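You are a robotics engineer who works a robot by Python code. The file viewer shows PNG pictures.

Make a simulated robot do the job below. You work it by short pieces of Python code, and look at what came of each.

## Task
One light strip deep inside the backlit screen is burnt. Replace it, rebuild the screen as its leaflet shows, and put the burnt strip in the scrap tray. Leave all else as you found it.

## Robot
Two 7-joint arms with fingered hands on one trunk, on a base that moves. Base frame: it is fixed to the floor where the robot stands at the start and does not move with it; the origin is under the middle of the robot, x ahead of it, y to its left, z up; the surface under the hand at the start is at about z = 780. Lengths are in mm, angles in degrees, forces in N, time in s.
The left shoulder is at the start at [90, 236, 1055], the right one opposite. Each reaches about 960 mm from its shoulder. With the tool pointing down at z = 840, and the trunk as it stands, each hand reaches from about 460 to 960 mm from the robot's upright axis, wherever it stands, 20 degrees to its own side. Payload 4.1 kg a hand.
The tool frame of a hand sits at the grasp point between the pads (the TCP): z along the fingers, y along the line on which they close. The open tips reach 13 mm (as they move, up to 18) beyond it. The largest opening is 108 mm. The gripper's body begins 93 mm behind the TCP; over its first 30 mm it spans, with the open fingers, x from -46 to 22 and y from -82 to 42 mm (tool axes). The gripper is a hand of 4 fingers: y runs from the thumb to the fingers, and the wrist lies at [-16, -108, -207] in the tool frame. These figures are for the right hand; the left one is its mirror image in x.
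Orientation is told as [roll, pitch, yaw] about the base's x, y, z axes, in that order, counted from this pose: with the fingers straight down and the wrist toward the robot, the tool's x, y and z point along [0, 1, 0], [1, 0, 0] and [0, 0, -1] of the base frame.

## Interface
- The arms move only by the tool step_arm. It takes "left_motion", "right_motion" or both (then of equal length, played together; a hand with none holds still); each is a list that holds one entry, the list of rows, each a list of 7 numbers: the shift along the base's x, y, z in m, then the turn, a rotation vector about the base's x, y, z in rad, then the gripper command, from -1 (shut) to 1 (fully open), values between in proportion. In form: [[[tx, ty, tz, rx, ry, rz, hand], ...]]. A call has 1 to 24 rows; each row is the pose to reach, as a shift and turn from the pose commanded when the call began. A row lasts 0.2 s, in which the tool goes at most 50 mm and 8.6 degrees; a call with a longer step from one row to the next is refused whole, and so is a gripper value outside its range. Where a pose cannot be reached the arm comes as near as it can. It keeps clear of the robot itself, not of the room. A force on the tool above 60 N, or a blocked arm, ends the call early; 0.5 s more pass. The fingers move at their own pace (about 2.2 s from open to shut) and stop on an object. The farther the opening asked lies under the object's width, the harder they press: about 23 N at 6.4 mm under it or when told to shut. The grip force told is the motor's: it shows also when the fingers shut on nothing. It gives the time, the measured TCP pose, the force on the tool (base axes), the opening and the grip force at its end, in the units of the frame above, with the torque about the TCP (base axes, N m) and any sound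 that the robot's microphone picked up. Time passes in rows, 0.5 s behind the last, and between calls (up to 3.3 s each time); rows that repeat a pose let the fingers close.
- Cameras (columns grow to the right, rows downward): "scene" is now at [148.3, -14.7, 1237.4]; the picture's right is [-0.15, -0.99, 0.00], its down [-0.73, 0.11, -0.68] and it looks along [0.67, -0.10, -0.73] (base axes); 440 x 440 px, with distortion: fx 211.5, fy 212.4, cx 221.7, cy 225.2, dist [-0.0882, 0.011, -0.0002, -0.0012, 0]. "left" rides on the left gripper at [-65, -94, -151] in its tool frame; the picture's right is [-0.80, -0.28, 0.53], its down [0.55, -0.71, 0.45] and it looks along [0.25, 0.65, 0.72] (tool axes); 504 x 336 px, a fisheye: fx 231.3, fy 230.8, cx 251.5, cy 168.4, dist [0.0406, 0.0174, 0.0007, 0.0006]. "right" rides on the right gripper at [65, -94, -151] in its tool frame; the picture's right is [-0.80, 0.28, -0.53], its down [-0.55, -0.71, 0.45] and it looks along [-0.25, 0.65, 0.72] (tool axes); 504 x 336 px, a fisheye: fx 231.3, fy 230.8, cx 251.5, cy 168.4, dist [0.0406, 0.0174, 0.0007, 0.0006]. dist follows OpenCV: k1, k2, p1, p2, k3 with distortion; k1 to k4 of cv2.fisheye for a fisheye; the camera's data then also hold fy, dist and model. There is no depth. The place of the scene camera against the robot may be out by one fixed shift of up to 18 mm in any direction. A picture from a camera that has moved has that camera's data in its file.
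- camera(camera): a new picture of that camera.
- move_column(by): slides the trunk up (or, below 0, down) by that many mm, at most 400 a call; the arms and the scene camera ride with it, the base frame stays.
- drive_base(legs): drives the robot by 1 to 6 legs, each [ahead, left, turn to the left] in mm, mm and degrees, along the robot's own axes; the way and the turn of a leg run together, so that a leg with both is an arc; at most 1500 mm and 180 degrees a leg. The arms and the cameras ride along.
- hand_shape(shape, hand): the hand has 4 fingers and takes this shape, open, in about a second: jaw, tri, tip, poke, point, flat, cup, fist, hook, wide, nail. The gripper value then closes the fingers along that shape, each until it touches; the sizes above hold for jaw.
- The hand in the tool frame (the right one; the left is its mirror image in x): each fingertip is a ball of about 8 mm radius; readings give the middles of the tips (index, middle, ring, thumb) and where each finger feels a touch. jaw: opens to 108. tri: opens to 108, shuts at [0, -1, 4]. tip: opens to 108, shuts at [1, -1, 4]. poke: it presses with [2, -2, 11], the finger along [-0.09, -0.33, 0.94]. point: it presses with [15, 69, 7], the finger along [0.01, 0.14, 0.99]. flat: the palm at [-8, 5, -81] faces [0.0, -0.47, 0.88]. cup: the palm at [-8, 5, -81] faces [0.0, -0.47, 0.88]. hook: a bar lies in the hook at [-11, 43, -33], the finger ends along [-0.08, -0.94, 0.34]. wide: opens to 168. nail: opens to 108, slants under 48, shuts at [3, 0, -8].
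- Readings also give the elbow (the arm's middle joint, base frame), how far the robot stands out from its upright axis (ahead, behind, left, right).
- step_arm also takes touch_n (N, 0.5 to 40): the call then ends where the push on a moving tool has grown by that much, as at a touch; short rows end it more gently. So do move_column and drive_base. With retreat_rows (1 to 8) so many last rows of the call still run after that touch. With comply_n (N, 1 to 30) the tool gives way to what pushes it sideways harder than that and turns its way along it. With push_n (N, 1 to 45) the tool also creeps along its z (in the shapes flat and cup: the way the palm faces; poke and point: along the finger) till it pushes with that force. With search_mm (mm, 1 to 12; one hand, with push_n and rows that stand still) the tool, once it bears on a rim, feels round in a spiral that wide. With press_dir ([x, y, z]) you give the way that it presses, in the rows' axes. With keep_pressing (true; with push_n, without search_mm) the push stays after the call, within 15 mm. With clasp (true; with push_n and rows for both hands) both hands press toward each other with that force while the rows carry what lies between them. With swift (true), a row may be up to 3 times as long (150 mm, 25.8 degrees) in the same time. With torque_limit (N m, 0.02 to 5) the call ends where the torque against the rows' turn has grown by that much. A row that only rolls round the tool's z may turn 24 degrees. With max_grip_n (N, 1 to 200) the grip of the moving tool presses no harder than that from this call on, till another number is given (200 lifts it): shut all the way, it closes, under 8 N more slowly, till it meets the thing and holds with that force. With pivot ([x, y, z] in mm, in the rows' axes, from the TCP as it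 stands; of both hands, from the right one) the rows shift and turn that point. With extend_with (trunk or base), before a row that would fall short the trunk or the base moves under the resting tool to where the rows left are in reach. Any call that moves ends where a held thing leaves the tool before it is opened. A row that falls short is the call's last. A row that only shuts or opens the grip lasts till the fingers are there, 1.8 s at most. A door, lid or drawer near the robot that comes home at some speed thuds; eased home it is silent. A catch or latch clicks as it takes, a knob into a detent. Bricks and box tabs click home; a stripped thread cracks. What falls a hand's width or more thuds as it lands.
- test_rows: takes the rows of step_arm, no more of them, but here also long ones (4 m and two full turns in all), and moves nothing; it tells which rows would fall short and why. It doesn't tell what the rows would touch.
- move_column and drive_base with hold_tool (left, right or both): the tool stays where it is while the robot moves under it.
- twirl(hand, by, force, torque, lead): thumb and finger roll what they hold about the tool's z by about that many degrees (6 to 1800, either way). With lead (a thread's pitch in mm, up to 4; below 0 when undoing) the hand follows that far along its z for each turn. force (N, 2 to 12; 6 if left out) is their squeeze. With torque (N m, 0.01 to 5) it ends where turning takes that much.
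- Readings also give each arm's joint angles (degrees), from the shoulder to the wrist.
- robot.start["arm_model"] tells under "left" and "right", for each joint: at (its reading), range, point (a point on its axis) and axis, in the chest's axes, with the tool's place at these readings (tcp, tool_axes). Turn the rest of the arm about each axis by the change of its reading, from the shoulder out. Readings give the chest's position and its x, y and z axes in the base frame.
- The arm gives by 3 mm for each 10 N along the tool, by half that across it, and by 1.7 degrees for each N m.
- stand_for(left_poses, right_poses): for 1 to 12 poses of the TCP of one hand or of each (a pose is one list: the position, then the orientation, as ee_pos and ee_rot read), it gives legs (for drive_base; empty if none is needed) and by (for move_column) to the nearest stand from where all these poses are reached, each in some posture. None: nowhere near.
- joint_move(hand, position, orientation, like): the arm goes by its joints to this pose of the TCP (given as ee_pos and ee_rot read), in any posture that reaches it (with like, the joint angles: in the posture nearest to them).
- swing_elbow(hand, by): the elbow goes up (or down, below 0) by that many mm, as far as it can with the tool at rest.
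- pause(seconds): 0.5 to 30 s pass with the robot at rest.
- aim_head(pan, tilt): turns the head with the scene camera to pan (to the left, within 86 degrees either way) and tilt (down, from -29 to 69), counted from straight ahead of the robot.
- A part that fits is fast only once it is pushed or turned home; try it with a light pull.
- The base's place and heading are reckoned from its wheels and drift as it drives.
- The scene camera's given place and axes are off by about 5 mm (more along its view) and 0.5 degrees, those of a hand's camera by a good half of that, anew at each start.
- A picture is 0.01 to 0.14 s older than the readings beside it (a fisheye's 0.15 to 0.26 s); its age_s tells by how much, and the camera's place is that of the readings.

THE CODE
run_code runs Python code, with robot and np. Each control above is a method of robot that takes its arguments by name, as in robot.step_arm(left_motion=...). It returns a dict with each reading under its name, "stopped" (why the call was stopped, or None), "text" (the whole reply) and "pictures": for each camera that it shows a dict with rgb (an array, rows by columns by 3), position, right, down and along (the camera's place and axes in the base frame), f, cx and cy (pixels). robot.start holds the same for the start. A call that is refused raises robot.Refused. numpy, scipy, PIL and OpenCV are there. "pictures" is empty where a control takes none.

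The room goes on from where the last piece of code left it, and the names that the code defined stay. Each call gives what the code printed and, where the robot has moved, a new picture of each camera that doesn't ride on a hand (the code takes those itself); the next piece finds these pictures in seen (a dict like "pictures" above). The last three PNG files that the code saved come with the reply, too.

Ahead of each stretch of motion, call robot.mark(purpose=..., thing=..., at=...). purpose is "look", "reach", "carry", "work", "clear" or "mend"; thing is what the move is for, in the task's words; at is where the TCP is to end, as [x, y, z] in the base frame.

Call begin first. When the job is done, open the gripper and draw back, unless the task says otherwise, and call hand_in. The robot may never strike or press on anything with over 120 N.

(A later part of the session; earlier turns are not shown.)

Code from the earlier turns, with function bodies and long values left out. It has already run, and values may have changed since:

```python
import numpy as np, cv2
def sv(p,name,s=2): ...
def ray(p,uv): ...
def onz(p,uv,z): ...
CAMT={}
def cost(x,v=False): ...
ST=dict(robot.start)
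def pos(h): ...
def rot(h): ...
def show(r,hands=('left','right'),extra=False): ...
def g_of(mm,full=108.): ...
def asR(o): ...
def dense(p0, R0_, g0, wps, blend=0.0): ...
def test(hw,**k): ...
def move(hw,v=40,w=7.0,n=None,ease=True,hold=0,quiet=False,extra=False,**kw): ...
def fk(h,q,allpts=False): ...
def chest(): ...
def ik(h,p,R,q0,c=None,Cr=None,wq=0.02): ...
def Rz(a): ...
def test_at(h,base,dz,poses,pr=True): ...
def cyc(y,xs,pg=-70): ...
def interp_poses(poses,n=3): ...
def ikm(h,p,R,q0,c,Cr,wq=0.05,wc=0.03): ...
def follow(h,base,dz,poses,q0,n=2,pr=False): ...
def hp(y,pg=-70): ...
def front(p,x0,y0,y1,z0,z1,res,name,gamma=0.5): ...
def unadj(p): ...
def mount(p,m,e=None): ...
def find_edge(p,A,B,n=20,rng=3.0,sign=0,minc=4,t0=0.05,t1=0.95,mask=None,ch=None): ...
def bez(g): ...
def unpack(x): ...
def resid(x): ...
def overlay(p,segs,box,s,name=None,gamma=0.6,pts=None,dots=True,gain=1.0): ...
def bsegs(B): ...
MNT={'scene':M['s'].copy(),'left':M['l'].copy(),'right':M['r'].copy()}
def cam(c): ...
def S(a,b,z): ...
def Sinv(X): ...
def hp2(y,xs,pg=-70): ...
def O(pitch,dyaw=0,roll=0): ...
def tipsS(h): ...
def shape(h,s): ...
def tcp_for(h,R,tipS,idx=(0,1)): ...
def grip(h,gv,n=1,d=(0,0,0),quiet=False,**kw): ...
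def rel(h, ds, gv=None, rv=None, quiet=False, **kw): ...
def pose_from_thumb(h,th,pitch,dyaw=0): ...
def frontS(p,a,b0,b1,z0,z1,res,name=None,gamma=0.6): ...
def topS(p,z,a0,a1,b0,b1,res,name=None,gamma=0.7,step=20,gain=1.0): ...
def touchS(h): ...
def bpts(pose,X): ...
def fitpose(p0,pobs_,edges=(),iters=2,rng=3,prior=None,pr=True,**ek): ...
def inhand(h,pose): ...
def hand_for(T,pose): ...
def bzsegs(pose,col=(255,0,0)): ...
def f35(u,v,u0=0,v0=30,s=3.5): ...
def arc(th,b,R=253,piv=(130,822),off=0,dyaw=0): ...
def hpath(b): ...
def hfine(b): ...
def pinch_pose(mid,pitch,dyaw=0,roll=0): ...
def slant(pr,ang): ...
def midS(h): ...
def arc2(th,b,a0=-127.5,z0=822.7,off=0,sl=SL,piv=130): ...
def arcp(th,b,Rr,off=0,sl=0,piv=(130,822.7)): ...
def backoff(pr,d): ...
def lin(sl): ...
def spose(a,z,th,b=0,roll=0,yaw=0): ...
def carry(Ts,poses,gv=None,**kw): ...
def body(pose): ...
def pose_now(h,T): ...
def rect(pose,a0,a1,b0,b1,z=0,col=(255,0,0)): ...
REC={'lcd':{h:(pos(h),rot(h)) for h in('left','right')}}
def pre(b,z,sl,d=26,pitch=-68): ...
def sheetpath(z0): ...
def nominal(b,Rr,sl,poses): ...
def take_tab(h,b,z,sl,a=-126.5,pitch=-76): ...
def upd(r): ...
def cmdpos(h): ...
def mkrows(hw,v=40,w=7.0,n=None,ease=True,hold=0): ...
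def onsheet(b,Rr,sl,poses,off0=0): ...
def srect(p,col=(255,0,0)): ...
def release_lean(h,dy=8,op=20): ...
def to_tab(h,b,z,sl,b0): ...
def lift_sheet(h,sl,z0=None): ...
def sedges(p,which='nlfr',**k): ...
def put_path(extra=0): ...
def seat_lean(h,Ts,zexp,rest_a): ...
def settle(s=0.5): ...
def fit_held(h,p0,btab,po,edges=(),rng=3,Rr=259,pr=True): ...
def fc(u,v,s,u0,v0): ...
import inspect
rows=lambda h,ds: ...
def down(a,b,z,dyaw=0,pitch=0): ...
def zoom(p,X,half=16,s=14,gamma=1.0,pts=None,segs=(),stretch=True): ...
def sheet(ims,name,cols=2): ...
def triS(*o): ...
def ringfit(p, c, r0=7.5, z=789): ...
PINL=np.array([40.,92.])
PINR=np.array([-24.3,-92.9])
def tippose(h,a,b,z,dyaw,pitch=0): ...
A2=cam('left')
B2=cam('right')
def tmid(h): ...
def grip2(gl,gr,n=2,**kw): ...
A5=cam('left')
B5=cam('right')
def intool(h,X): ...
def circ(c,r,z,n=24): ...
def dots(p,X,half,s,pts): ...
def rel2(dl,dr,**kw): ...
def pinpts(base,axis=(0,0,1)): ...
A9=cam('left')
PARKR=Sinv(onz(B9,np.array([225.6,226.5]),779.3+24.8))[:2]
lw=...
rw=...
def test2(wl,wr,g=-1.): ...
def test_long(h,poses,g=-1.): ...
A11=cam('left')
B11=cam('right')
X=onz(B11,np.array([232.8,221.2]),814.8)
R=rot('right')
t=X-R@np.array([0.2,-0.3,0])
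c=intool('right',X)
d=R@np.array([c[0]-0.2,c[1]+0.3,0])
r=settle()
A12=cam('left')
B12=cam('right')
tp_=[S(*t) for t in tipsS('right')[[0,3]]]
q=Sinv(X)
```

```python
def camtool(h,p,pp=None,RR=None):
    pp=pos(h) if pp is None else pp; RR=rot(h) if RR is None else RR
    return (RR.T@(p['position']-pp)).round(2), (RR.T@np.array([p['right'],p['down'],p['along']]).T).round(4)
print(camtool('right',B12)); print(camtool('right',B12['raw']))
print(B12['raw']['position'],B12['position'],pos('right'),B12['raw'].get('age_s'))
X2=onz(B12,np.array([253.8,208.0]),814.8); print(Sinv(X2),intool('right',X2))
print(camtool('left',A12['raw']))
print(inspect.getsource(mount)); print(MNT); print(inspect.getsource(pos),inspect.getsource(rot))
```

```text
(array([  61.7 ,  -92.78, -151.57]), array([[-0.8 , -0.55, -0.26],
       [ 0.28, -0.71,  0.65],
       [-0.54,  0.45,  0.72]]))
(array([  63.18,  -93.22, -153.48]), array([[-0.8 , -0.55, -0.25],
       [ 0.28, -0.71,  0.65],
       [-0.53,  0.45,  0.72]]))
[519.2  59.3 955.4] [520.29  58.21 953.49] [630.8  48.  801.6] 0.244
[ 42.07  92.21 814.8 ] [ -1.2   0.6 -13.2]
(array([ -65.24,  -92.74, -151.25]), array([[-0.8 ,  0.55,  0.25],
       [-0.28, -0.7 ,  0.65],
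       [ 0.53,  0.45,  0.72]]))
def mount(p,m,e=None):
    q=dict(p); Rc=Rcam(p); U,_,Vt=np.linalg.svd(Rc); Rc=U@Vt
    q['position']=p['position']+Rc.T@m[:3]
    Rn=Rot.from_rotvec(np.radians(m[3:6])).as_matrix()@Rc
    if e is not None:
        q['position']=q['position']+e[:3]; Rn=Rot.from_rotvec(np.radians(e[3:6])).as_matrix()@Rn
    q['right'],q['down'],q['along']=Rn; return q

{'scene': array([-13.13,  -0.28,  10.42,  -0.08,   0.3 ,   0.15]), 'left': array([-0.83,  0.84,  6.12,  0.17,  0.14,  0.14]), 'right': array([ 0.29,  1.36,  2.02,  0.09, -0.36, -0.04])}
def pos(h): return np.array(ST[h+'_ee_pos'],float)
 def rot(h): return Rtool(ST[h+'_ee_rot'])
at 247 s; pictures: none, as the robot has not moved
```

```python
def toolcam(h,p):
    sx=1 if h=='right' else -1
    raw=dict(p['raw']); raw['position']=np.array([65.*sx,-94,-151])
    M_=np.array([[-0.80,0.28*sx,-0.53*sx],[-0.55*sx,-0.71,0.45],[-0.25*sx,0.65,0.72]]); U,_,Vt=np.linalg.svd(M_); M_=U@Vt
    raw['right'],raw['down'],raw['along']=M_
    return mount(raw,MNT[h])
print(CAMT)
for nm,p,uv,h in (('B12',B12,(253.8,208.0),'right'),('B2',B2,(253,207.8),'right'),('B5',B5,(256.3,208.5),'right'),('B11',B11,(232.8,221.2),'right'),('A2',A2,(250.3,208.2),'left'),('A5',A5,(246.4,210.4),'left'),('A9',A9,(249.3,206.8),'left')):
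    tc=toolcam(h,p); zt=p['raw']['position'][2]-151
    print(nm,'tcp z by cam',round(zt,1),[onz(tc,np.array(uv),z).round(1).tolist() for z in ((-10,-12,-14) if nm!='B11' else (18,20))])
```

```text
{'left': {'pos': array([ -65.9 ,  -93.76, -149.14]), 'Rc': array([[-0.8 , -0.28,  0.53],
       [ 0.55, -0.7 ,  0.45],
       [ 0.25,  0.65,  0.72]])}, 'right': {'pos': array([  65.67,  -94.79, -150.  ]), 'Rc': array([[-0.8 ,  0.28, -0.53],
       [-0.55, -0.71,  0.45],
       [-0.25,  0.65,  0.72]])}}
B12 tcp z by cam 804.4 [[0.4, -0.1, -10.0], [1.3, -1.5, -12.0], [2.2, -2.8, -14.0]]
B2 tcp z by cam 803.5 [[1.1, -0.4, -10.0], [2.0, -1.7, -12.0], [2.9, -3.0, -14.0]]
B5 tcp z by cam 803.7 [[-1.7, 0.7, -10.0], [-0.8, -0.7, -12.0], [0.1, -2.0, -14.0]]
B11 tcp z by cam 835.6 [[2.3, -4.3, 18.0], [1.6, -3.2, 20.0]]
A2 tcp z by cam 804.2 [[-1.8, 0.1, -10.0], [-2.7, -1.3, -12.0], [-3.6, -2.6, -14.0]]
A5 tcp z by cam 803.4 [[1.8, 0.2, -10.0], [0.9, -1.1, -12.0], [-0.0, -2.5, -14.0]]
A9 tcp z by cam 803.8 [[-1.4, 1.6, -10.0], [-2.3, 0.3, -12.0], [-3.2, -1.1, -14.0]]
at 247 s; pictures: none, as the robot has not moved
```

```python
R=rot('right'); d=R@np.array([0.8,-0.8,1.0])
r=rel('right',[d,d,d,d,d],gv=[g_of(9),g_of(6),g_of(3),g_of(1),-1],max_grip_n=23)
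print(r['right_fingertips'],touchS('right'))
r=settle(); show(r,['right']); print(r['right_fingertips'])
A13=cam('left'); B13=cam('right')
sheet([zoom(B13,S(*PINL,803),20,12),zoom(A13,S(*PINL,803),20,12)],'a.png')
```

```text
t 250.0 stopped: None
  right [631.8, 45.6, 801.8] [-0.1, 0.2, 28.5] F [-1.7, -4.6, 2.1] T [0.02, 0.0, -0.01] open 12.8 gf 22.8
  * left_mean force : [0.09, 0.24, 0.07]
  * right_mean force : [-1.24, -4.05, 1.85]
  * right_touch : [[2.5, 4.7, 2.1], None, None, [1.7, -7.3, 3.1]]
  * right joints allow a turn about the tool's z of : [60.0, -100.0]
[[ 49.5  95.7 798.8]
 [ 44.8  81.1 864.4]
 [ 49.1  64.3 871.4]
 [ 30.3  86.2 799.5]]
[[1.4, 9.1, 3.0], [-10.0, -1.6, -62.6], [-27.0, -4.8, -69.5], [0.9, -12.3, 2.3]] [[45.1, 94.9, 799.7], None, None, [34.5, 89.1, 798.7]]
t 250.5 stopped: None
  right [631.8, 45.6, 801.8] [-0.1, 0.2, 28.5] F [-0.6, -3.6, 1.6] T [-0.03, 0.02, 0.01] open 12.8 gf 23.1
  * left_mean force : [-0.02, 0.09, 0.33]
  * right_mean force : [-0.83, -4.13, 2.05]
  * right_touch : [[1.7, 4.7, 2.1], None, None, [2.0, -6.8, 3.1]]
[[1.4, 9.1, 3.0], [-10.0, -1.6, -62.6], [-27.0, -4.8, -69.5], [0.9, -12.3, 2.3]]
at 250 s; pictures: scene, a.png
```

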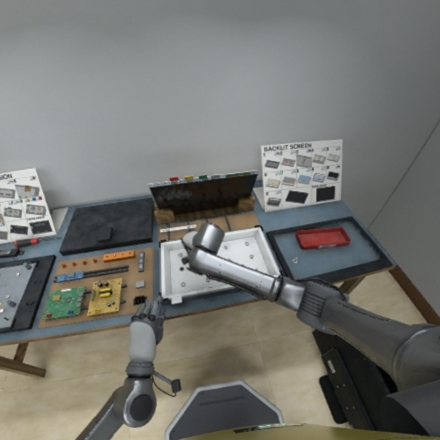

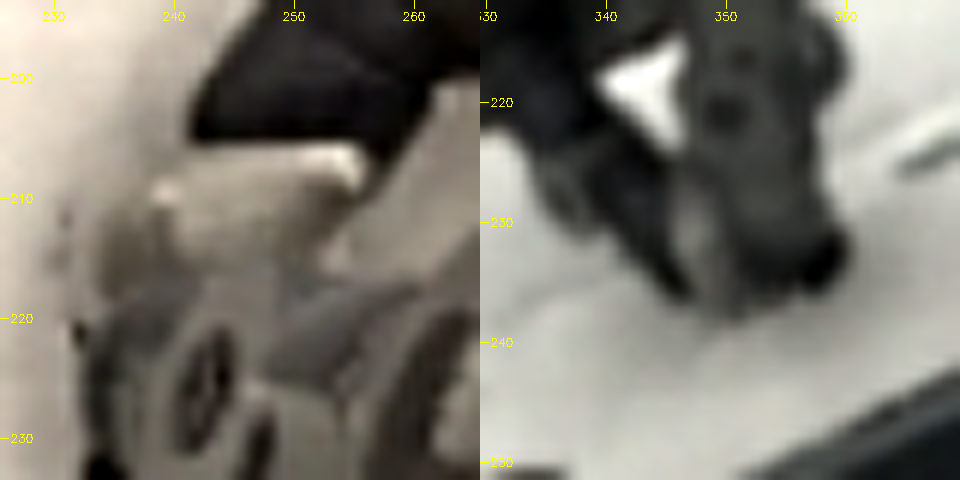

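```python
REC['pinL_r']=(pos('right'),rot('right'),ST['right_fingertips'])
robot.mark(purpose='work',thing='left support pin',at=list(map(float,pos('right')+[0,0,12])))
r=rel('right',[(-0.1,-0.6,z) for z in (3,6,9,12)])
print(r['right_fingertips'])
A14=cam('left'); B14=cam('right')
sheet([zoom(B14,S(*PINL,810),24,10),zoom(A14,S(*PINL,805),24,10)],'a.png')
```

```text
t 251.8 stopped: None
  right [631.6, 45.6, 813.2] [0.0, 0.1, 28.5] F [0.0, 0.1, 0.6] T [0.0, 0.03, 0.01] open 11.9 gf 9.9
  * right_touch : [[1.6, 6.5, 4.1], None, None, [1.5, -5.4, 1.9]]
  * right joints allow a turn about the tool's z of : [60.0, -110.0]
  * heard : pop
[[ 50.7  95.8 810. ]
 [ 44.   82.6 877.4]
 [ 49.3  64.3 884.8]
 [ 31.5  87.  810.4]]
[[0.8, 10.4, 3.2], [-8.3, -1.4, -64.2], [-27.1, -4.4, -71.6], [1.0, -10.7, 2.8]]
at 252 s; pictures: scene, a.png
```

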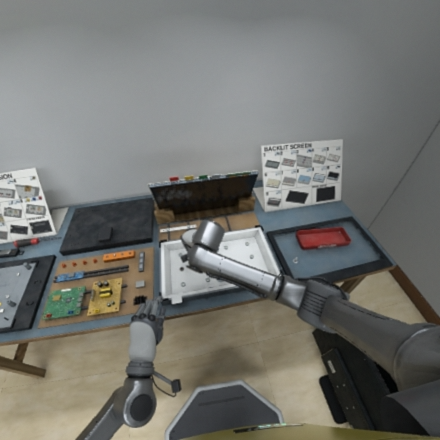

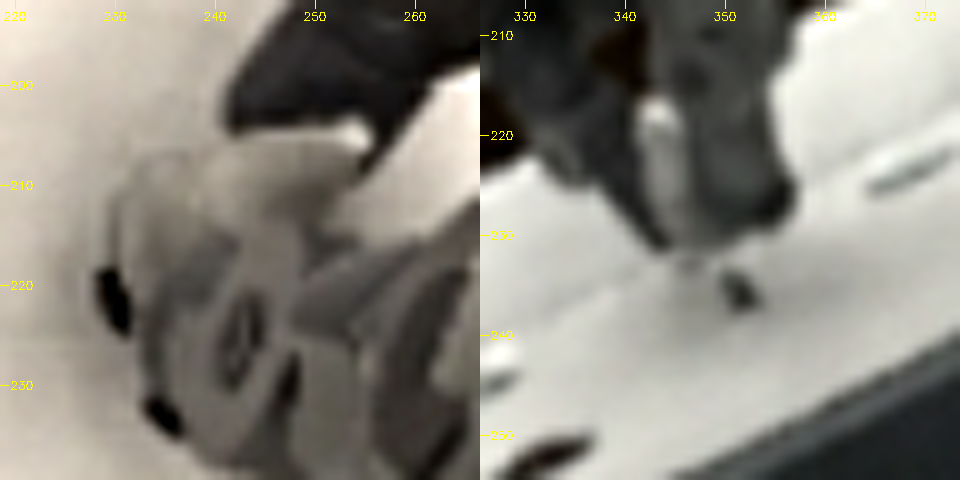

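```python
PARKL=np.array([14.,-303.])
r=grip('right',-1,n=1,d=(0,0,8),max_grip_n=7,quiet=True)
robot.mark(purpose='reach',thing='reflector',at=list(map(float,pre(160,813.5,-14,pitch=-73)[0])))
shape('left','tri')
rw=[tippose('right',40,80,846,25),tippose('right',30,-100,856,20),tippose('right',18,-270,852,16),tippose('right',*PARKL,832,15),tippose('right',*PARKL,799,15)]
lw=[slant(pinch_pose((-165,192,886),-63),-14)+(g_of(85),),slant(pinch_pose((-164,178,866),-66),-14)+(g_of(45),),slant(pinch_pose((-160,166,846),-69),-14)+(g_of(16),),slant(pinch_pose((-156,162,830),-71),-14),pre(160,813.5,-14,pitch=-73)]
test2(lw,rw)
robot.mark(purpose='carry',thing='left support pin',at=list(map(float,rw[-1][0])))
r=move({'left':lw,'right':rw},v=[22,42,42,25,16],hold=1)
print(r['right_fingertips'],tipsS('left'))
B15=cam('right'); A15=cam('left')
segs=[(S(-111,143,814.5),S(-134,143,814.5)),(S(-111,177,814.5),S(-134,177,814.5)),(S(-134,143,814.5),S(-134,177,814.5))]
sheet([zoom(B15,pos('right')-[0,0,4],24,10),zoom(A15,S(-130,155,815),24,10,segs=segs)],'a.png')
```

```text
['every row is in reach']
t 257.8 stopped: None
  left [433.8, 104.0, 818.1] [-13.4, -72.9, 2.9] F [-0.3, -0.7, 0.7] T [0.0, 0.01, -0.01] open 15.7 gf 0.0
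  right [627.3, -350.1, 802.4] [0.2, 0.0, 18.3] F [-0.5, -0.8, -0.9] T [0.01, 0.01, -0.01] open 9.5 gf 3.3
  * right_touch : [[2.1, 6.1, 3.8], None, None, [2.0, -5.5, 2.6]]
  * left joints allow a turn about the tool's z of : [150.0, -50.0]
  * right joints allow a turn about the tool's z of : [190.0, -180.0]
[[0.8, 12.0, 4.4], [-9.6, -4.0, -58.0], [-27.0, -6.5, -66.3], [0.3, -11.5, 2.4]] [[-145.7  151.3  832.8]
 [-141.2  169.8  830.6]
 [-203.9  201.5  825.1]
 [-154.9  160.3  800.5]]
at 258 s; pictures: scene, a.png
```

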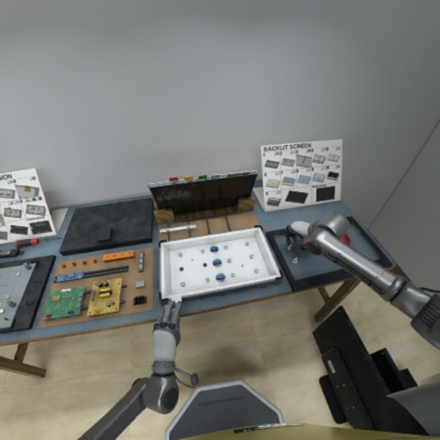

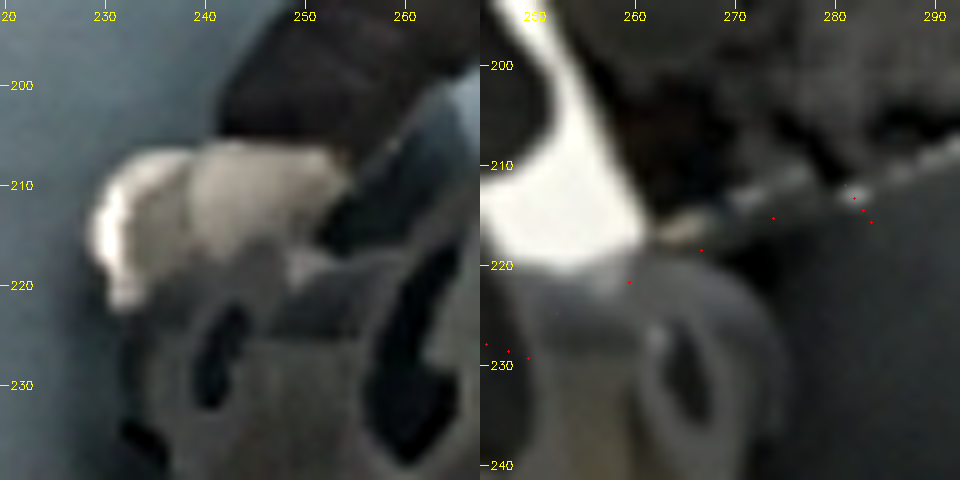

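```python
robot.mark(purpose='carry',thing='left support pin',at=list(map(float,pos('right')-[0,0,10])))
r=rel('right',[(0,0,-z) for z in (3,5.5,7.5,9,10.5,12,13.5)],touch_n=1.8)
B16=cam('right'); sheet([zoom(B15,pos('right')+[0,0,6],half=24,s=10),zoom(B16,pos('right')-[0,0,4],half=24,s=10)],'a.png')
```

```text
t 259.6 stopped: stopped in row 6 (right hand): the force on the tool changed by as much as was asked; the commanded pose now lies on the row's line, as far along as the tool got
  right [629.3, -350.1, 791.9] [0.2, 0.0, 18.3] F [-0.6, -0.2, 0.6] T [-0.05, 0.01, -0.02] open 9.9 gf 4.4
  * right_touch : [[2.4, 6.3, 4.5], None, None, [1.7, -5.9, 3.9]]
  * right joints allow a turn about the tool's z of : [190.0, -180.0]
  * stopped in row 6 (right hand) : the force on the tool changed by as much as was asked; the commanded pose now lies on the row's line, as far along as the tool got
[[  26.3 -300.6  787.7]
 [  14.4 -314.1  850.7]
 [  17.2 -332.2  859.5]
 [   4.6 -306.9  789.5]]
at 260 s; pictures: scene, a.png
```

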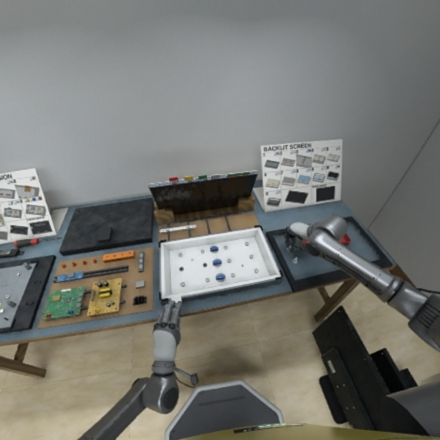

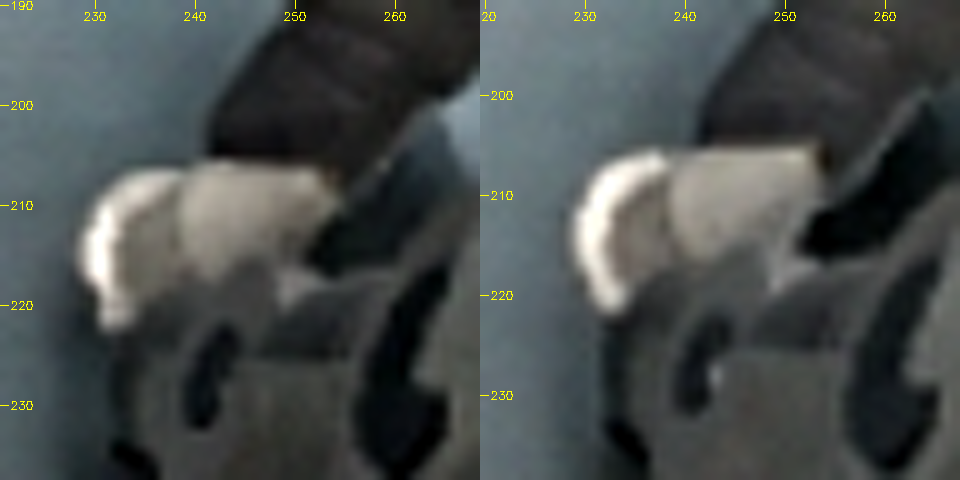

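```python
THING='reflector'
REC['parkL']=(pos('right'),rot('right'))
pr_,Rr_=pos('right'),rot('right')
wt=slant(pinch_pose((-128.6,160,815),-76),-14); p0_,R0_=pos('left'),rot('left')
robot.mark(purpose='reach',thing=THING,at=list(map(float,wt[0])))
r=move({'right':[(pr_+[0,0,1],Rr_,g_of(28)),(pr_+[0,0,1.5],Rr_,g_of(28)),(pr_+[0,0,50],Rr_,g_of(28))],
        'left':[(p0_+(wt[0]-p0_)*0.15,R0_),(p0_+(wt[0]-p0_)*0.4,wt[1]),wt]},v=[2,3,14],hold=1,ease=False)
print(tipsS('left')[[0,1,3]].tolist(),r.get('left_touch'))
r=grip('left',-1,n=2,quiet=True,max_grip_n=200); print('gf',r['left_grasp_force'],'F',r['left_force'],r.get('left_mean force'),'mid',midS('left').round(1),touchS('left'))
B17=cam('right')
sheet([dots(B17,S(*PARKL,790),20,12,pinpts(S(*PARKL,779.3))),dots(B17,S(*PARKR,790),20,12,pinpts(S(*PARKR,779.3)))],'a.png')
```

```text
t 261.4 stopped: None
  right [628.7, -350.2, 843.8] [0.1, -0.1, 18.3] F [-0.4, 0.0, -0.8] T [0.02, -0.04, -0.02] open 25.6 gf 0.0
  left [452.5, 107.6, 815.7] [-14.7, -76.0, 4.1] F [0.3, 0.4, 0.2] T [0.04, -0.02, -0.04] open 15.7 gf 0.1
  * left joints allow a turn about the tool's z of : [150.0, -40.0]
  * right joints allow a turn about the tool's z of : [200.0, -190.0]
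[[-127.6, 153.9, 830.8], [-123.0, 172.3, 828.8], [-135.1, 162.7, 798.0]] None
gf 23.0 F [0.7, 1.0, -0.8] [0.56, -0.06, 0.63] mid [-129.7  162.2  814. ] [[-130.7, 152.1, 814.6], [-125.2, 174.2, 814.7], None, [-133.3, 160.8, 813.6]]
at 263 s; pictures: scene, a.png
```

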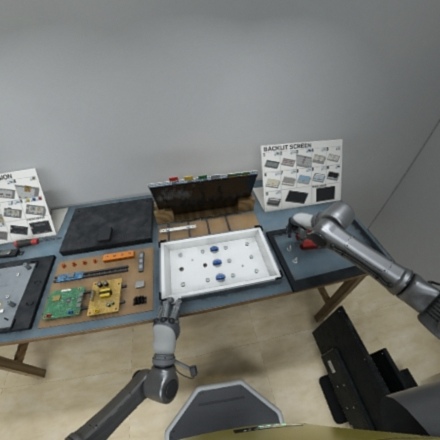

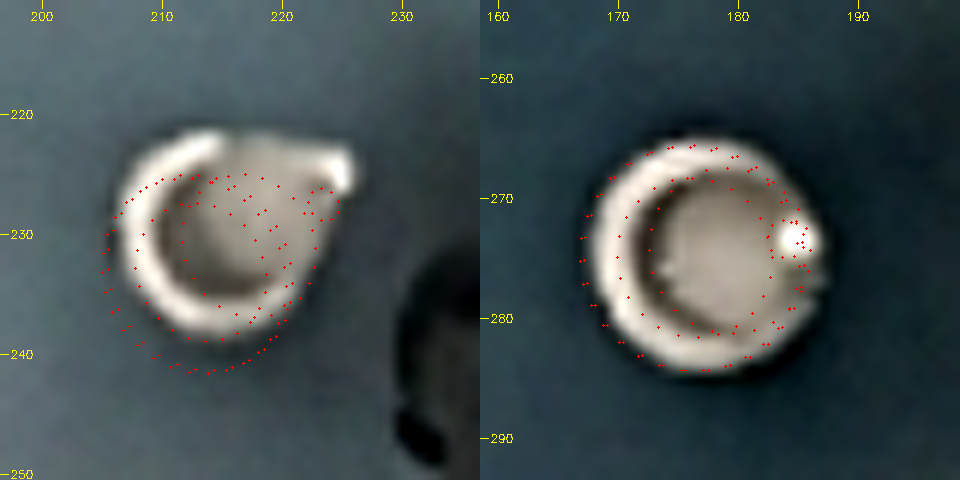

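```python
PARKL=Sinv(onz(B17,np.array([224.7,224.5]),779.3+24.8))[:2]; print(PARKL)
m=midS('left'); bW=m[1]-0.5; RrW=130-m[0]-0.3; zW=813.8
def lid(th,push=0.0,a0=129.6): return arcp(th,bW,RrW-push,14*max(0,1-th/20),-14,piv=(a0,zW))
test_long('left',[lid(t) for t in (3,9,15,25,40,55,68,78)])
REC['white']=(pos('left'),rot('left'))
robot.mark(purpose='work',thing=THING,at=list(map(float,lid(9)[0])))
r=move({'left':[lid(2),lid(5),lid(9)]},v=[5,8,12],w=5,hold=2)
print(midS('left'))
B18=cam('right'); sv(B18,'a.png',2)
```

```text
[  17.28 -302.07]
every row is in reach
t 265.2 stopped: None
  left [455.7, 106.4, 856.8] [-14.2, -73.2, 3.4] F [0.0, 0.8, -0.3] T [0.02, -0.02, 0.0] open 0.0 gf 23.0
  * left_mean force : [0.02, 0.22, -0.09]
  * left_touch : [[-10.0, 0.7, 5.2], [9.0, -0.4, 3.8], None, [-0.8, -2.6, 1.5]]
  * right_mean force : [-0.23, 0.22, 0.18]
  * left joints allow a turn about the tool's z of : [160.0, -70.0]
[-127.76  159.88  854.94]
at 265 s; pictures: scene, a.png
```

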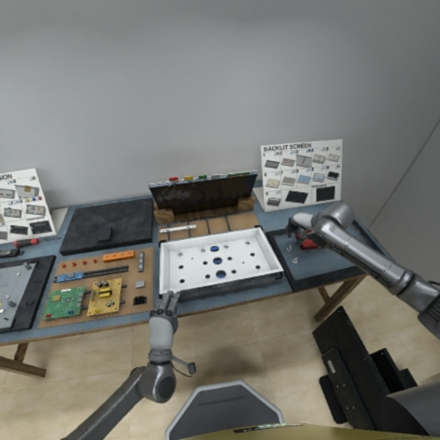

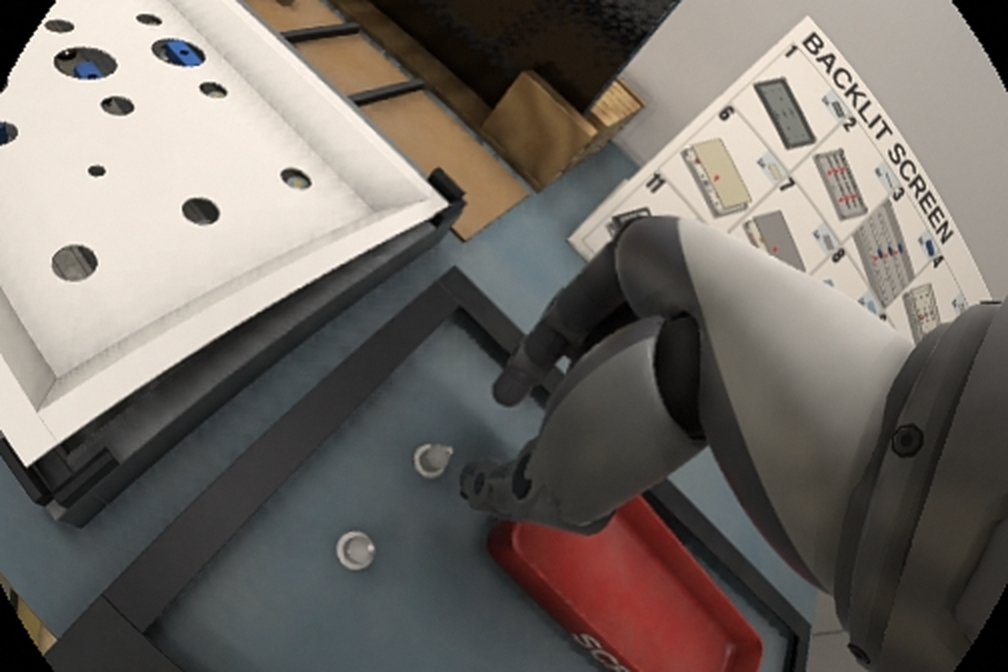

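```python
w=[lid(15),lid(22),lid(30),lid(40,0.3),lid(50,0.6),lid(60,0.9),lid(70,1.2),lid(78,1.2)]
robot.mark(purpose='work',thing=THING,at=list(map(float,w[-1][0])))
r=move({'left':w},v=30,w=6,hold=1)
robot.mark(purpose='reach',thing='blue bridge',at=list(map(float,S(8,0,840))))
r=shape('right','tri'); print(r['left_force'],midS('left'))
B19=cam('right'); A19=cam('left'); P19=cam('scene')
pl_=spose(129.6,zW,78)
overlay(B19,srect(pl_),(0,0,504,336),2,'a.png',gamma=0.8)
overlay(A19,srect(pl_),(0,0,504,336),2,'b.png',gamma=0.8)
topS(P19,786,-130,145,-225,225,0.45,'c.png',gamma=0.9)
```

```text
t 268.6 stopped: None
  left [660.7, 118.6, 1070.1] [-14.0, -11.9, 3.2] F [-0.7, -0.4, -0.2] T [0.0, -0.04, 0.05] open 0.0 gf 23.3
  * left_touch : [[-7.6, 0.3, 4.0], [9.0, -0.4, 3.4], None, [-1.2, -1.3, 1.7]]
  * left joints allow a turn about the tool's z of : [250.0, -60.0]
[0.0, -0.2, 0.7] [  75.01  160.67 1066.77]
at 269 s; pictures: scene, a.png, b.png, c.png
```

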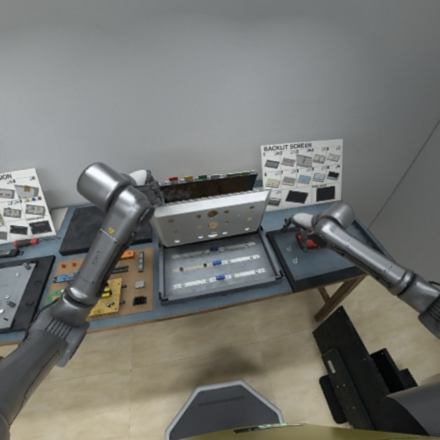

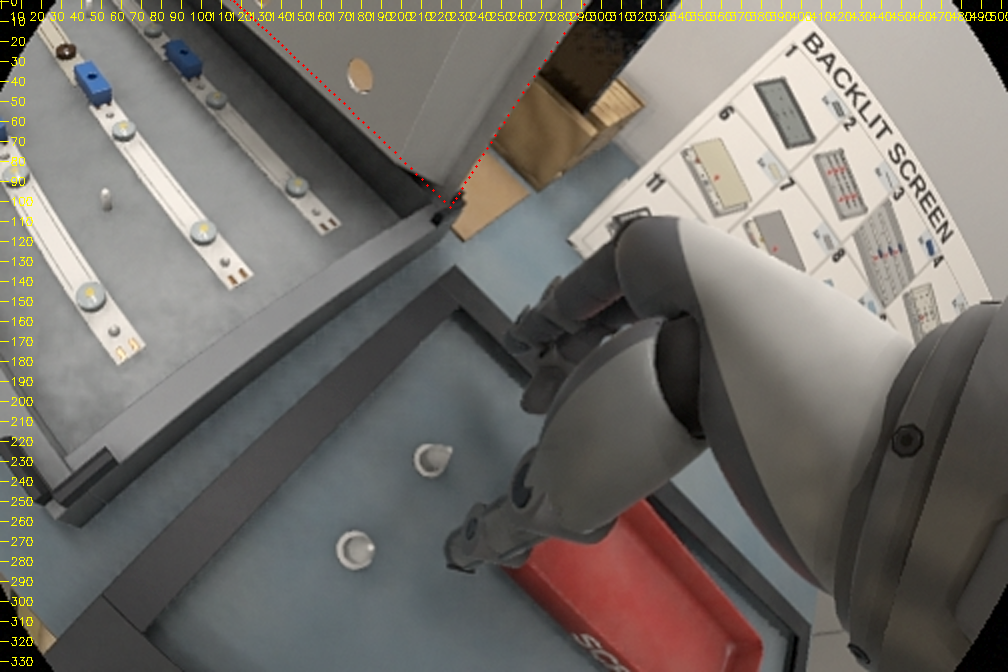

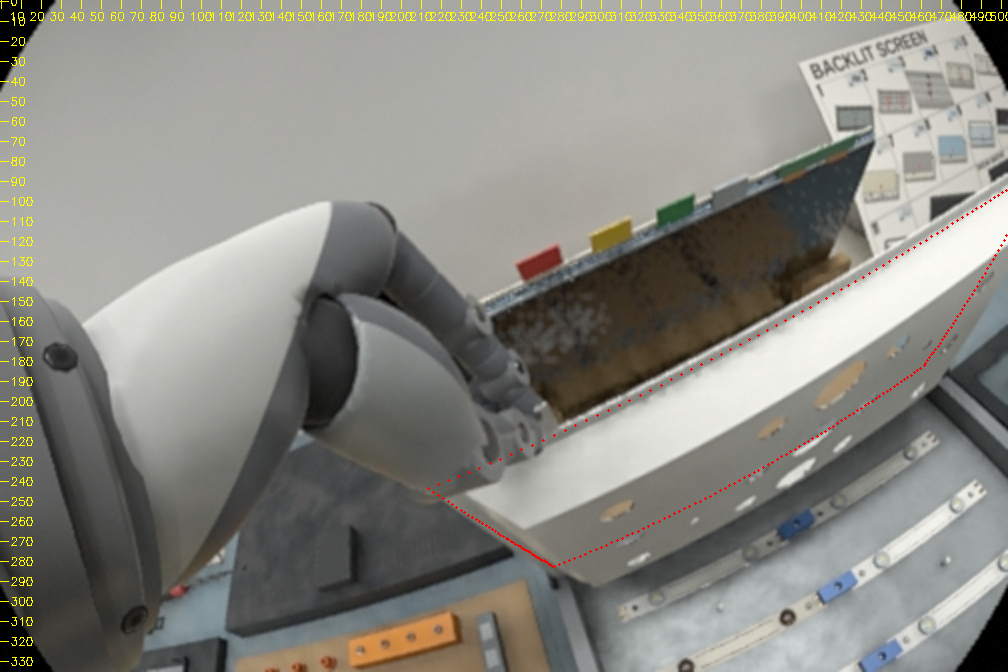

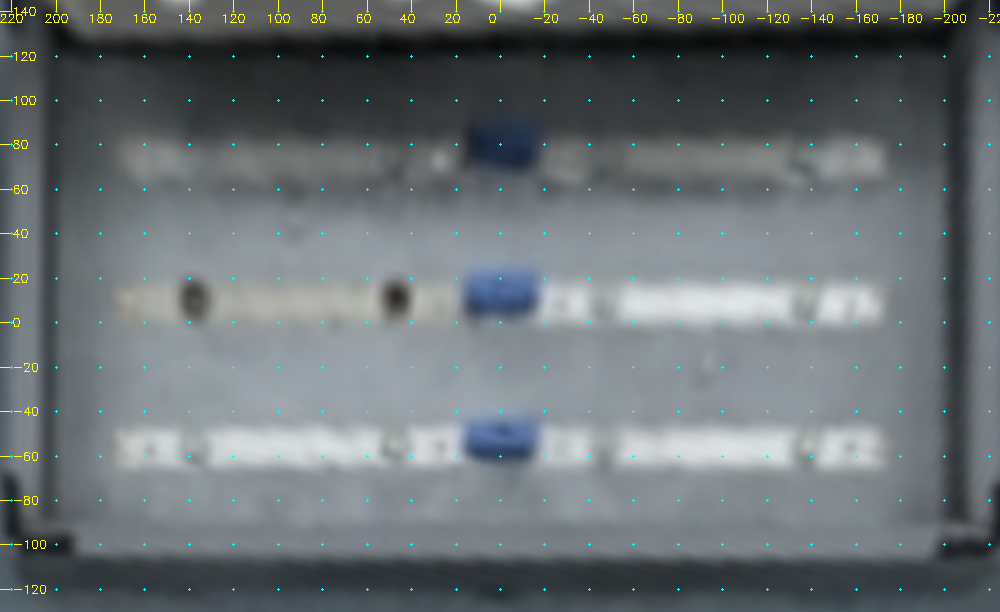

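```python
THING='blue bridge'
rw=[(S(0,-270,868),O(0,13),g_of(90)),(S(-12,-160,868),O(0,8),g_of(60)),(S(-5,-50,856),O(0,2),g_of(36)),pinch_pose((8,0,822),0,0)+(g_of(26),)]
test_long('right',rw+[pinch_pose((8,0,792),0,0),pinch_pose((8,92,790),0,0)])
robot.mark(purpose='reach',thing=THING,at=list(map(float,rw[-1][0])))
r=move({'right':rw},v=[30,38,34,18],hold=1)
r=settle(); print(r['right_fingertips'],r['left_mean force'])
B20=cam('right'); A20=cam('left')
sv(B20,'a.png',2); 
sheet([zoom(B20,S(8,10,790),half=40,s=6),zoom(A20,S(8,10,790),half=40,s=6),zoom(B20,S(8,140,787),half=40,s=6),zoom(A20,S(8,140,787),half=40,s=6)],'b.png')
```

```text
every row is in reach
t 273.3 stopped: None
  right [604.5, -44.0, 824.4] [0.0, 0.1, 3.7] F [0.6, -0.1, -0.2] T [0.02, -0.01, -0.01] open 26.3 gf 0.1
  * left_touch : [[-7.5, 0.8, 3.9], [9.0, 0.1, 3.2], None, [-0.5, -1.0, 2.0]]
  * right joints allow a turn about the tool's z of : [70.0, -230.0]
[[9.4, 20.5, 3.7], [-10.1, 21.6, 4.5], [-26.9, -8.2, -60.1], [-0.5, -21.3, 3.1]] [-0.12, -0.75, 1.42]
at 274 s; pictures: scene, a.png, b.png
```

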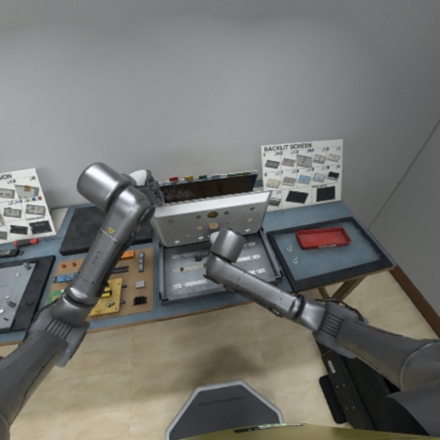

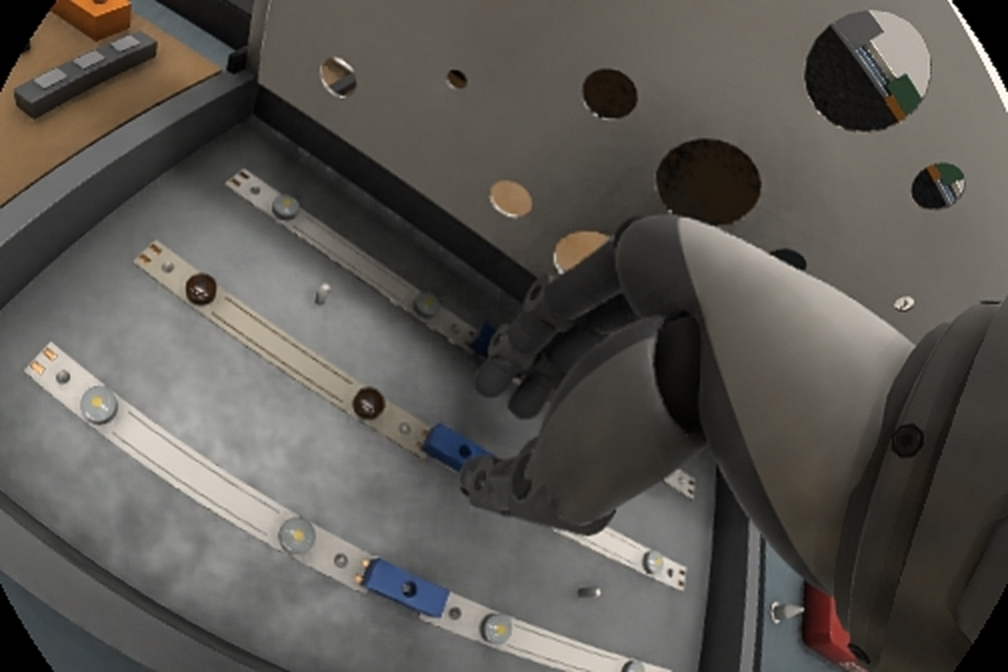

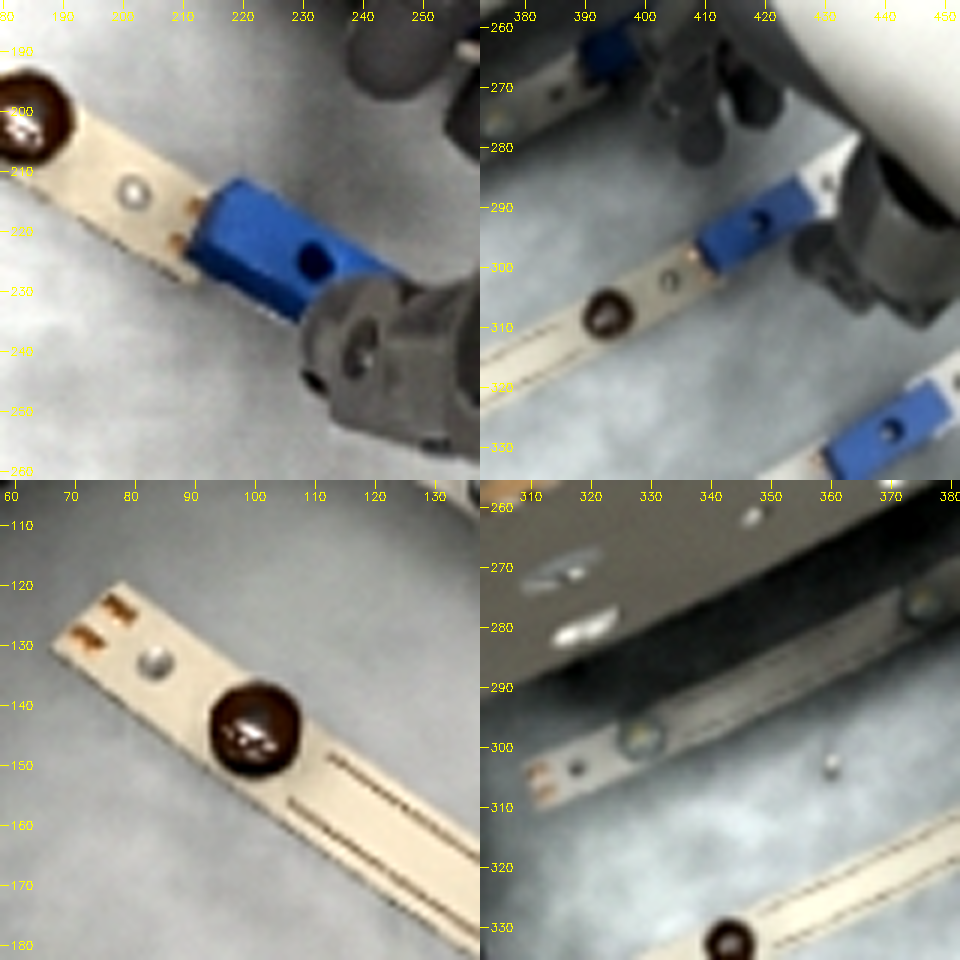

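```python
topS(B20,786,-80,100,-40,190,0.22,'a.png',gamma=0.8,step=10)
sheet([zoom(B19,S(-57,-160,786),half=22,s=11),zoom(B20,S(-57,0,790),half=30,s=8)[:484,:480].copy() if False else zoom(B20,S(-57,20,788),half=22,s=11),zoom(B19,S(8,-160,786),half=22,s=11),zoom(B20,S(8,-160,786),half=22,s=11)],'b.png')
sheet([zoom(B19,S(-24.5,-92,788),half=16,s=15),zoom(B20,S(-24.5,-92,788),half=16,s=15),zoom(B20,S(41,92,788),half=16,s=15),zoom(A20,S(41,92,788),half=16,s=15)],'c.png')
```

```text
at 274 s; pictures: a.png, b.png, c.png
```

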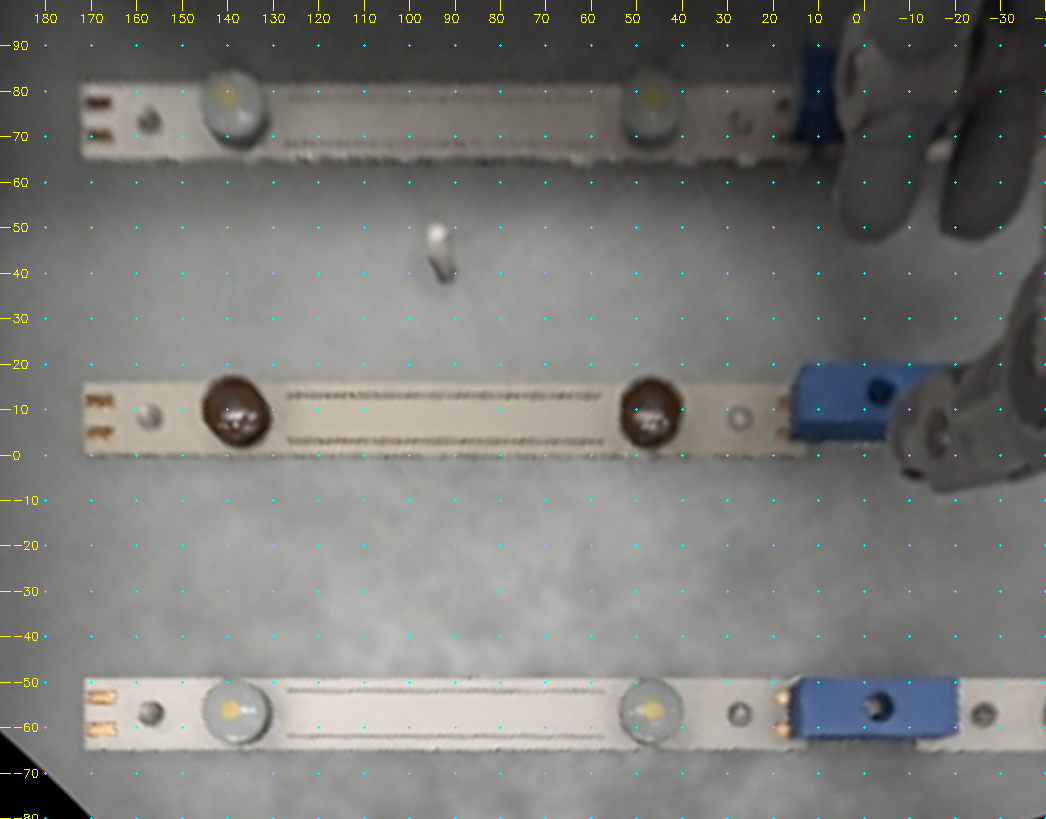

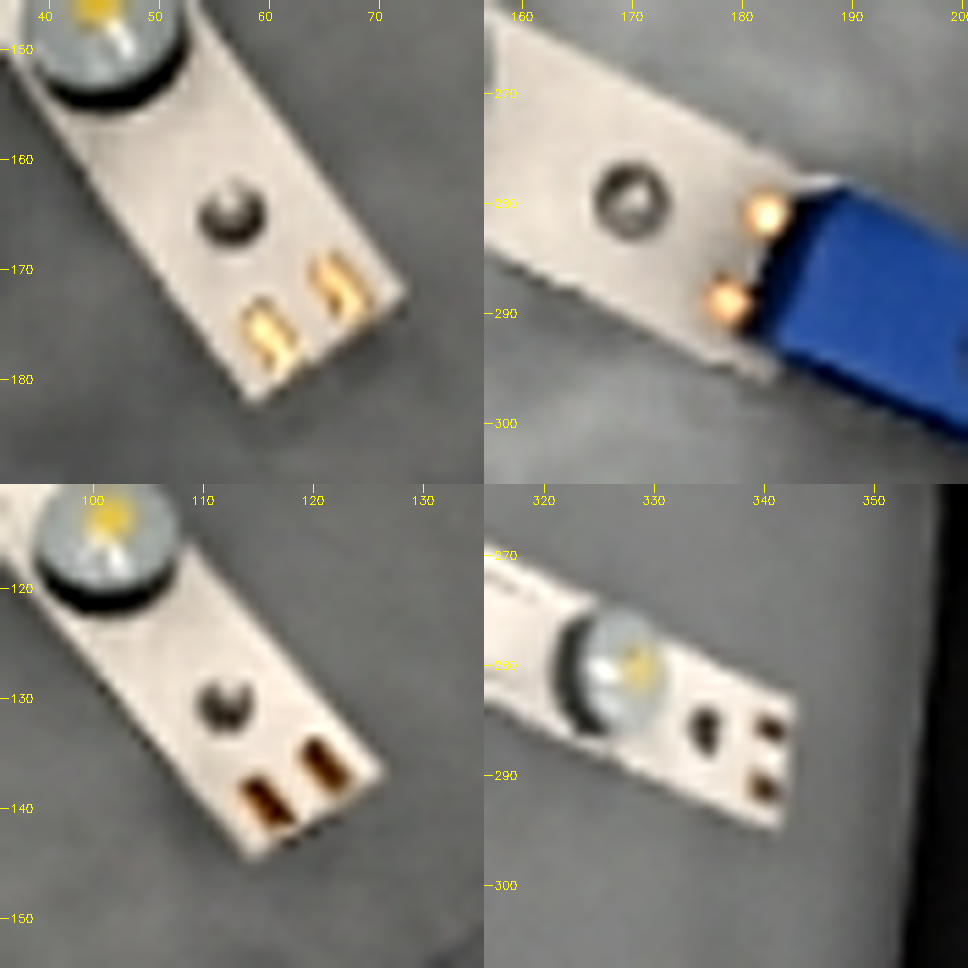

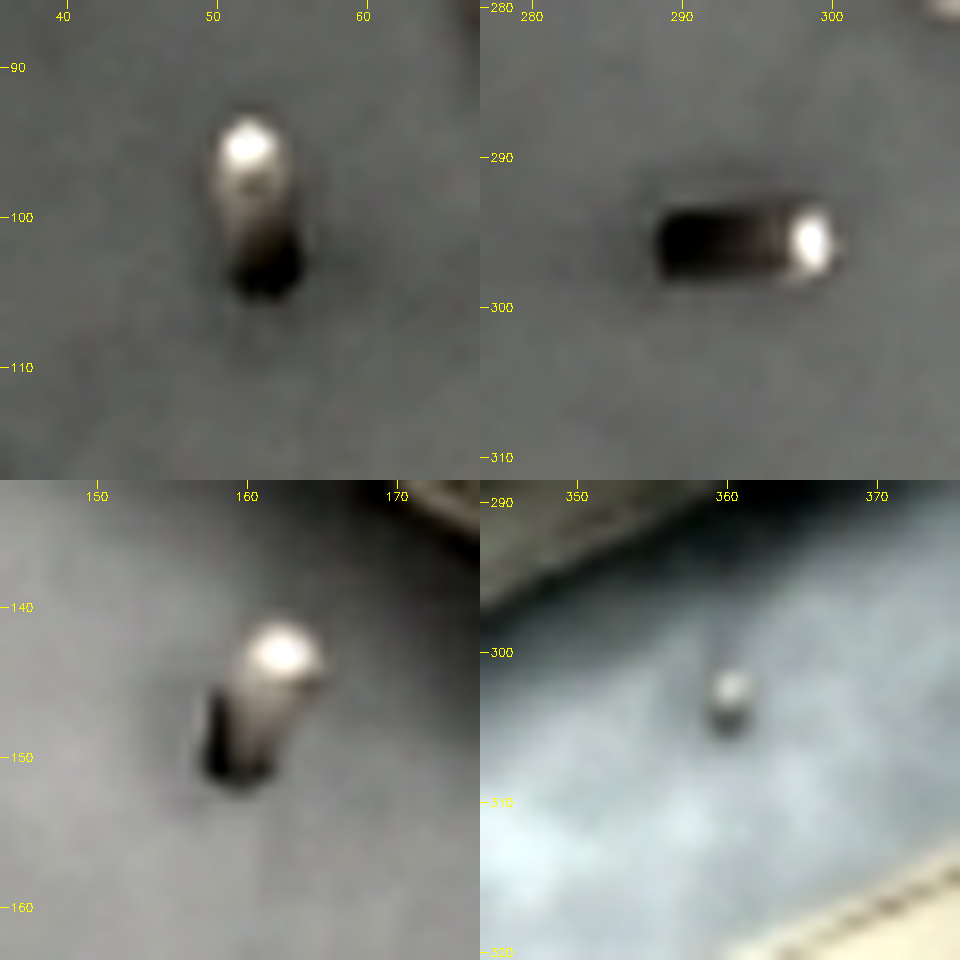

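```python
print('stud top',triS((B19,(52.3,95.2)),(B20,(298.5,295.7))))
print('stud base',triS((B19,(53.5,103.3)),(B20,(290.3,295.8))))
print('corner far',triS((B19,(126.5,136.5)),(B20,(342.8,283.3))))
print('corner near',triS((B19,(114.7,144.5)),(B20,(341.5,294.8))))
print('hole',triS((B19,(112,130.7)),(B20,(334.7,286))))
print('pad',triS((B19,(121.2,136)),(B20,(340.5,285.7))),triS((B19,(115.8,139.5)),(B20,(340,291.2))))
print('led',triS((B19,(101.5,113.5)),(B20,(328.7,280.3))))
print('L stud top',triS((B20,(162.3,143.1)),(A20,(360.2,302.3))))
for z in (783,785,787): print(z,Sinv(onz(B20,np.array([159.5,150.2]),z)).round(1),Sinv(onz(B20,np.array([290.3,295.8]),z)).round(1))
```

```text
stud top (array([-24. , -91.7, 796.8]), [0.9, 0.9])
stud base (array([-23.7, -91.5, 784.5]), [0.7, 0.7])
corner far (array([  16. , -171. ,  786.5]), [0.5, 0.5])
corner near (array([   0.7, -171.4,  786.1]), [0.3, 0.3])
hole (array([   8.1, -156.6,  785.8]), [0.5, 0.5])
pad (array([  11.8, -167.3,  786.2]), [0.6, 0.6]) (array([   4.6, -167.5,  786.3]), [0.6, 0.6])
led (array([   8.1, -136.7,  792.6]), [0.6, 0.6])
L stud top (array([ 42.8,  92.1, 794.8]), [0.8, 0.8])
783 [ 41.9  92.2 783. ] [-24.  -92.6 783. ]
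785 [ 40.6  92.  785. ] [-24.6 -90.9 785. ]
787 [ 39.3  91.7 787. ] [-25.2 -89.3 787. ]
at 274 s; pictures: none, as the robot has not moved
```

```python
def tcpz(h,p): return (pos(h)[2]+(p['raw']['position']-rot(h)@np.array([65. if h=='right' else -65.,-94,-151]))[2])/2
def intool_px(h,p,uv,z):
    # point seen at pixel uv lying at world height z -> tool frame (uses the fixed mount)
    tc=toolcam(h,p); v=ray(tc,np.array(uv,float))[0]; R=rot(h); o=tc['position']; n=R[2]
    t=((z-tcpz(h,p))-o@n)/(v@n); return o+t*v
zt=tcpz('right',B20); print(zt,pos('right'))
hb=intool_px('right',B20,(232,224.8),796.2); print(hb)
print(intool_px('right',B20,(219.7,211.3),796.2),intool_px('right',B20,(213.8,219.5),796.2))
print(Sinv(onz(B20,np.array([232,224.8]),796.2)), midS('right'))
```

```text
824.4680845598496 [604.5 -44.1 824.4]
[-1.95 -2.41 28.27]
[13.54  3.07 28.26] [15.46 -6.92 28.28]
[  8.96   0.24 796.2 ] [  9.13   2.29 820.8 ]
at 274 s; pictures: none, as the robot has not moved
```

```python
R=rot('right'); d=R@np.array([-1.8,-1.4,0])
robot.mark(purpose='reach',thing=THING,at=list(map(float,pos('right')+d-[0,0,27])))
r=rel('right',[d*0.4-[0,0,5],d*0.8-[0,0,13],d-[0,0,20],d-[0,0,24.5],d-[0,0,26.2],d-[0,0,26.2]],gv=[g_of(24),g_of(22),g_of(20),g_of(18),g_of(17),g_of(17)],max_grip_n=4)
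print(r['right_fingertips'])
B21=cam('right'); A21=cam('left')
sheet([zoom(B21,S(8,5,793),half=30,s=8),zoom(A21,S(8,5,793),half=30,s=8)],'a.png')
```

```text
t 275.6 stopped: None
  right [601.8, -49.0, 797.1] [0.0, 0.1, 3.7] F [0.5, -0.1, 0.0] T [0.0, -0.02, -0.02] open 18.3 gf 0.0
  * left_touch : [[-9.2, 0.1, 4.3], [11.3, -0.7, 2.8], None, [-0.3, -1.5, 2.5]]
  * right joints allow a turn about the tool's z of : [60.0, -230.0]
[[ 20.5   7.7 793. ]
 [ 21.7 -10.8 793.7]
 [ -1.7 -29.5 857.9]
 [ -8.5  -2.2 794.9]]
[[9.6, 14.3, 4.1], [-8.9, 15.4, 3.4], [-27.4, -8.2, -60.8], [-0.1, -14.8, 2.2]]
at 276 s; pictures: scene, a.png
```

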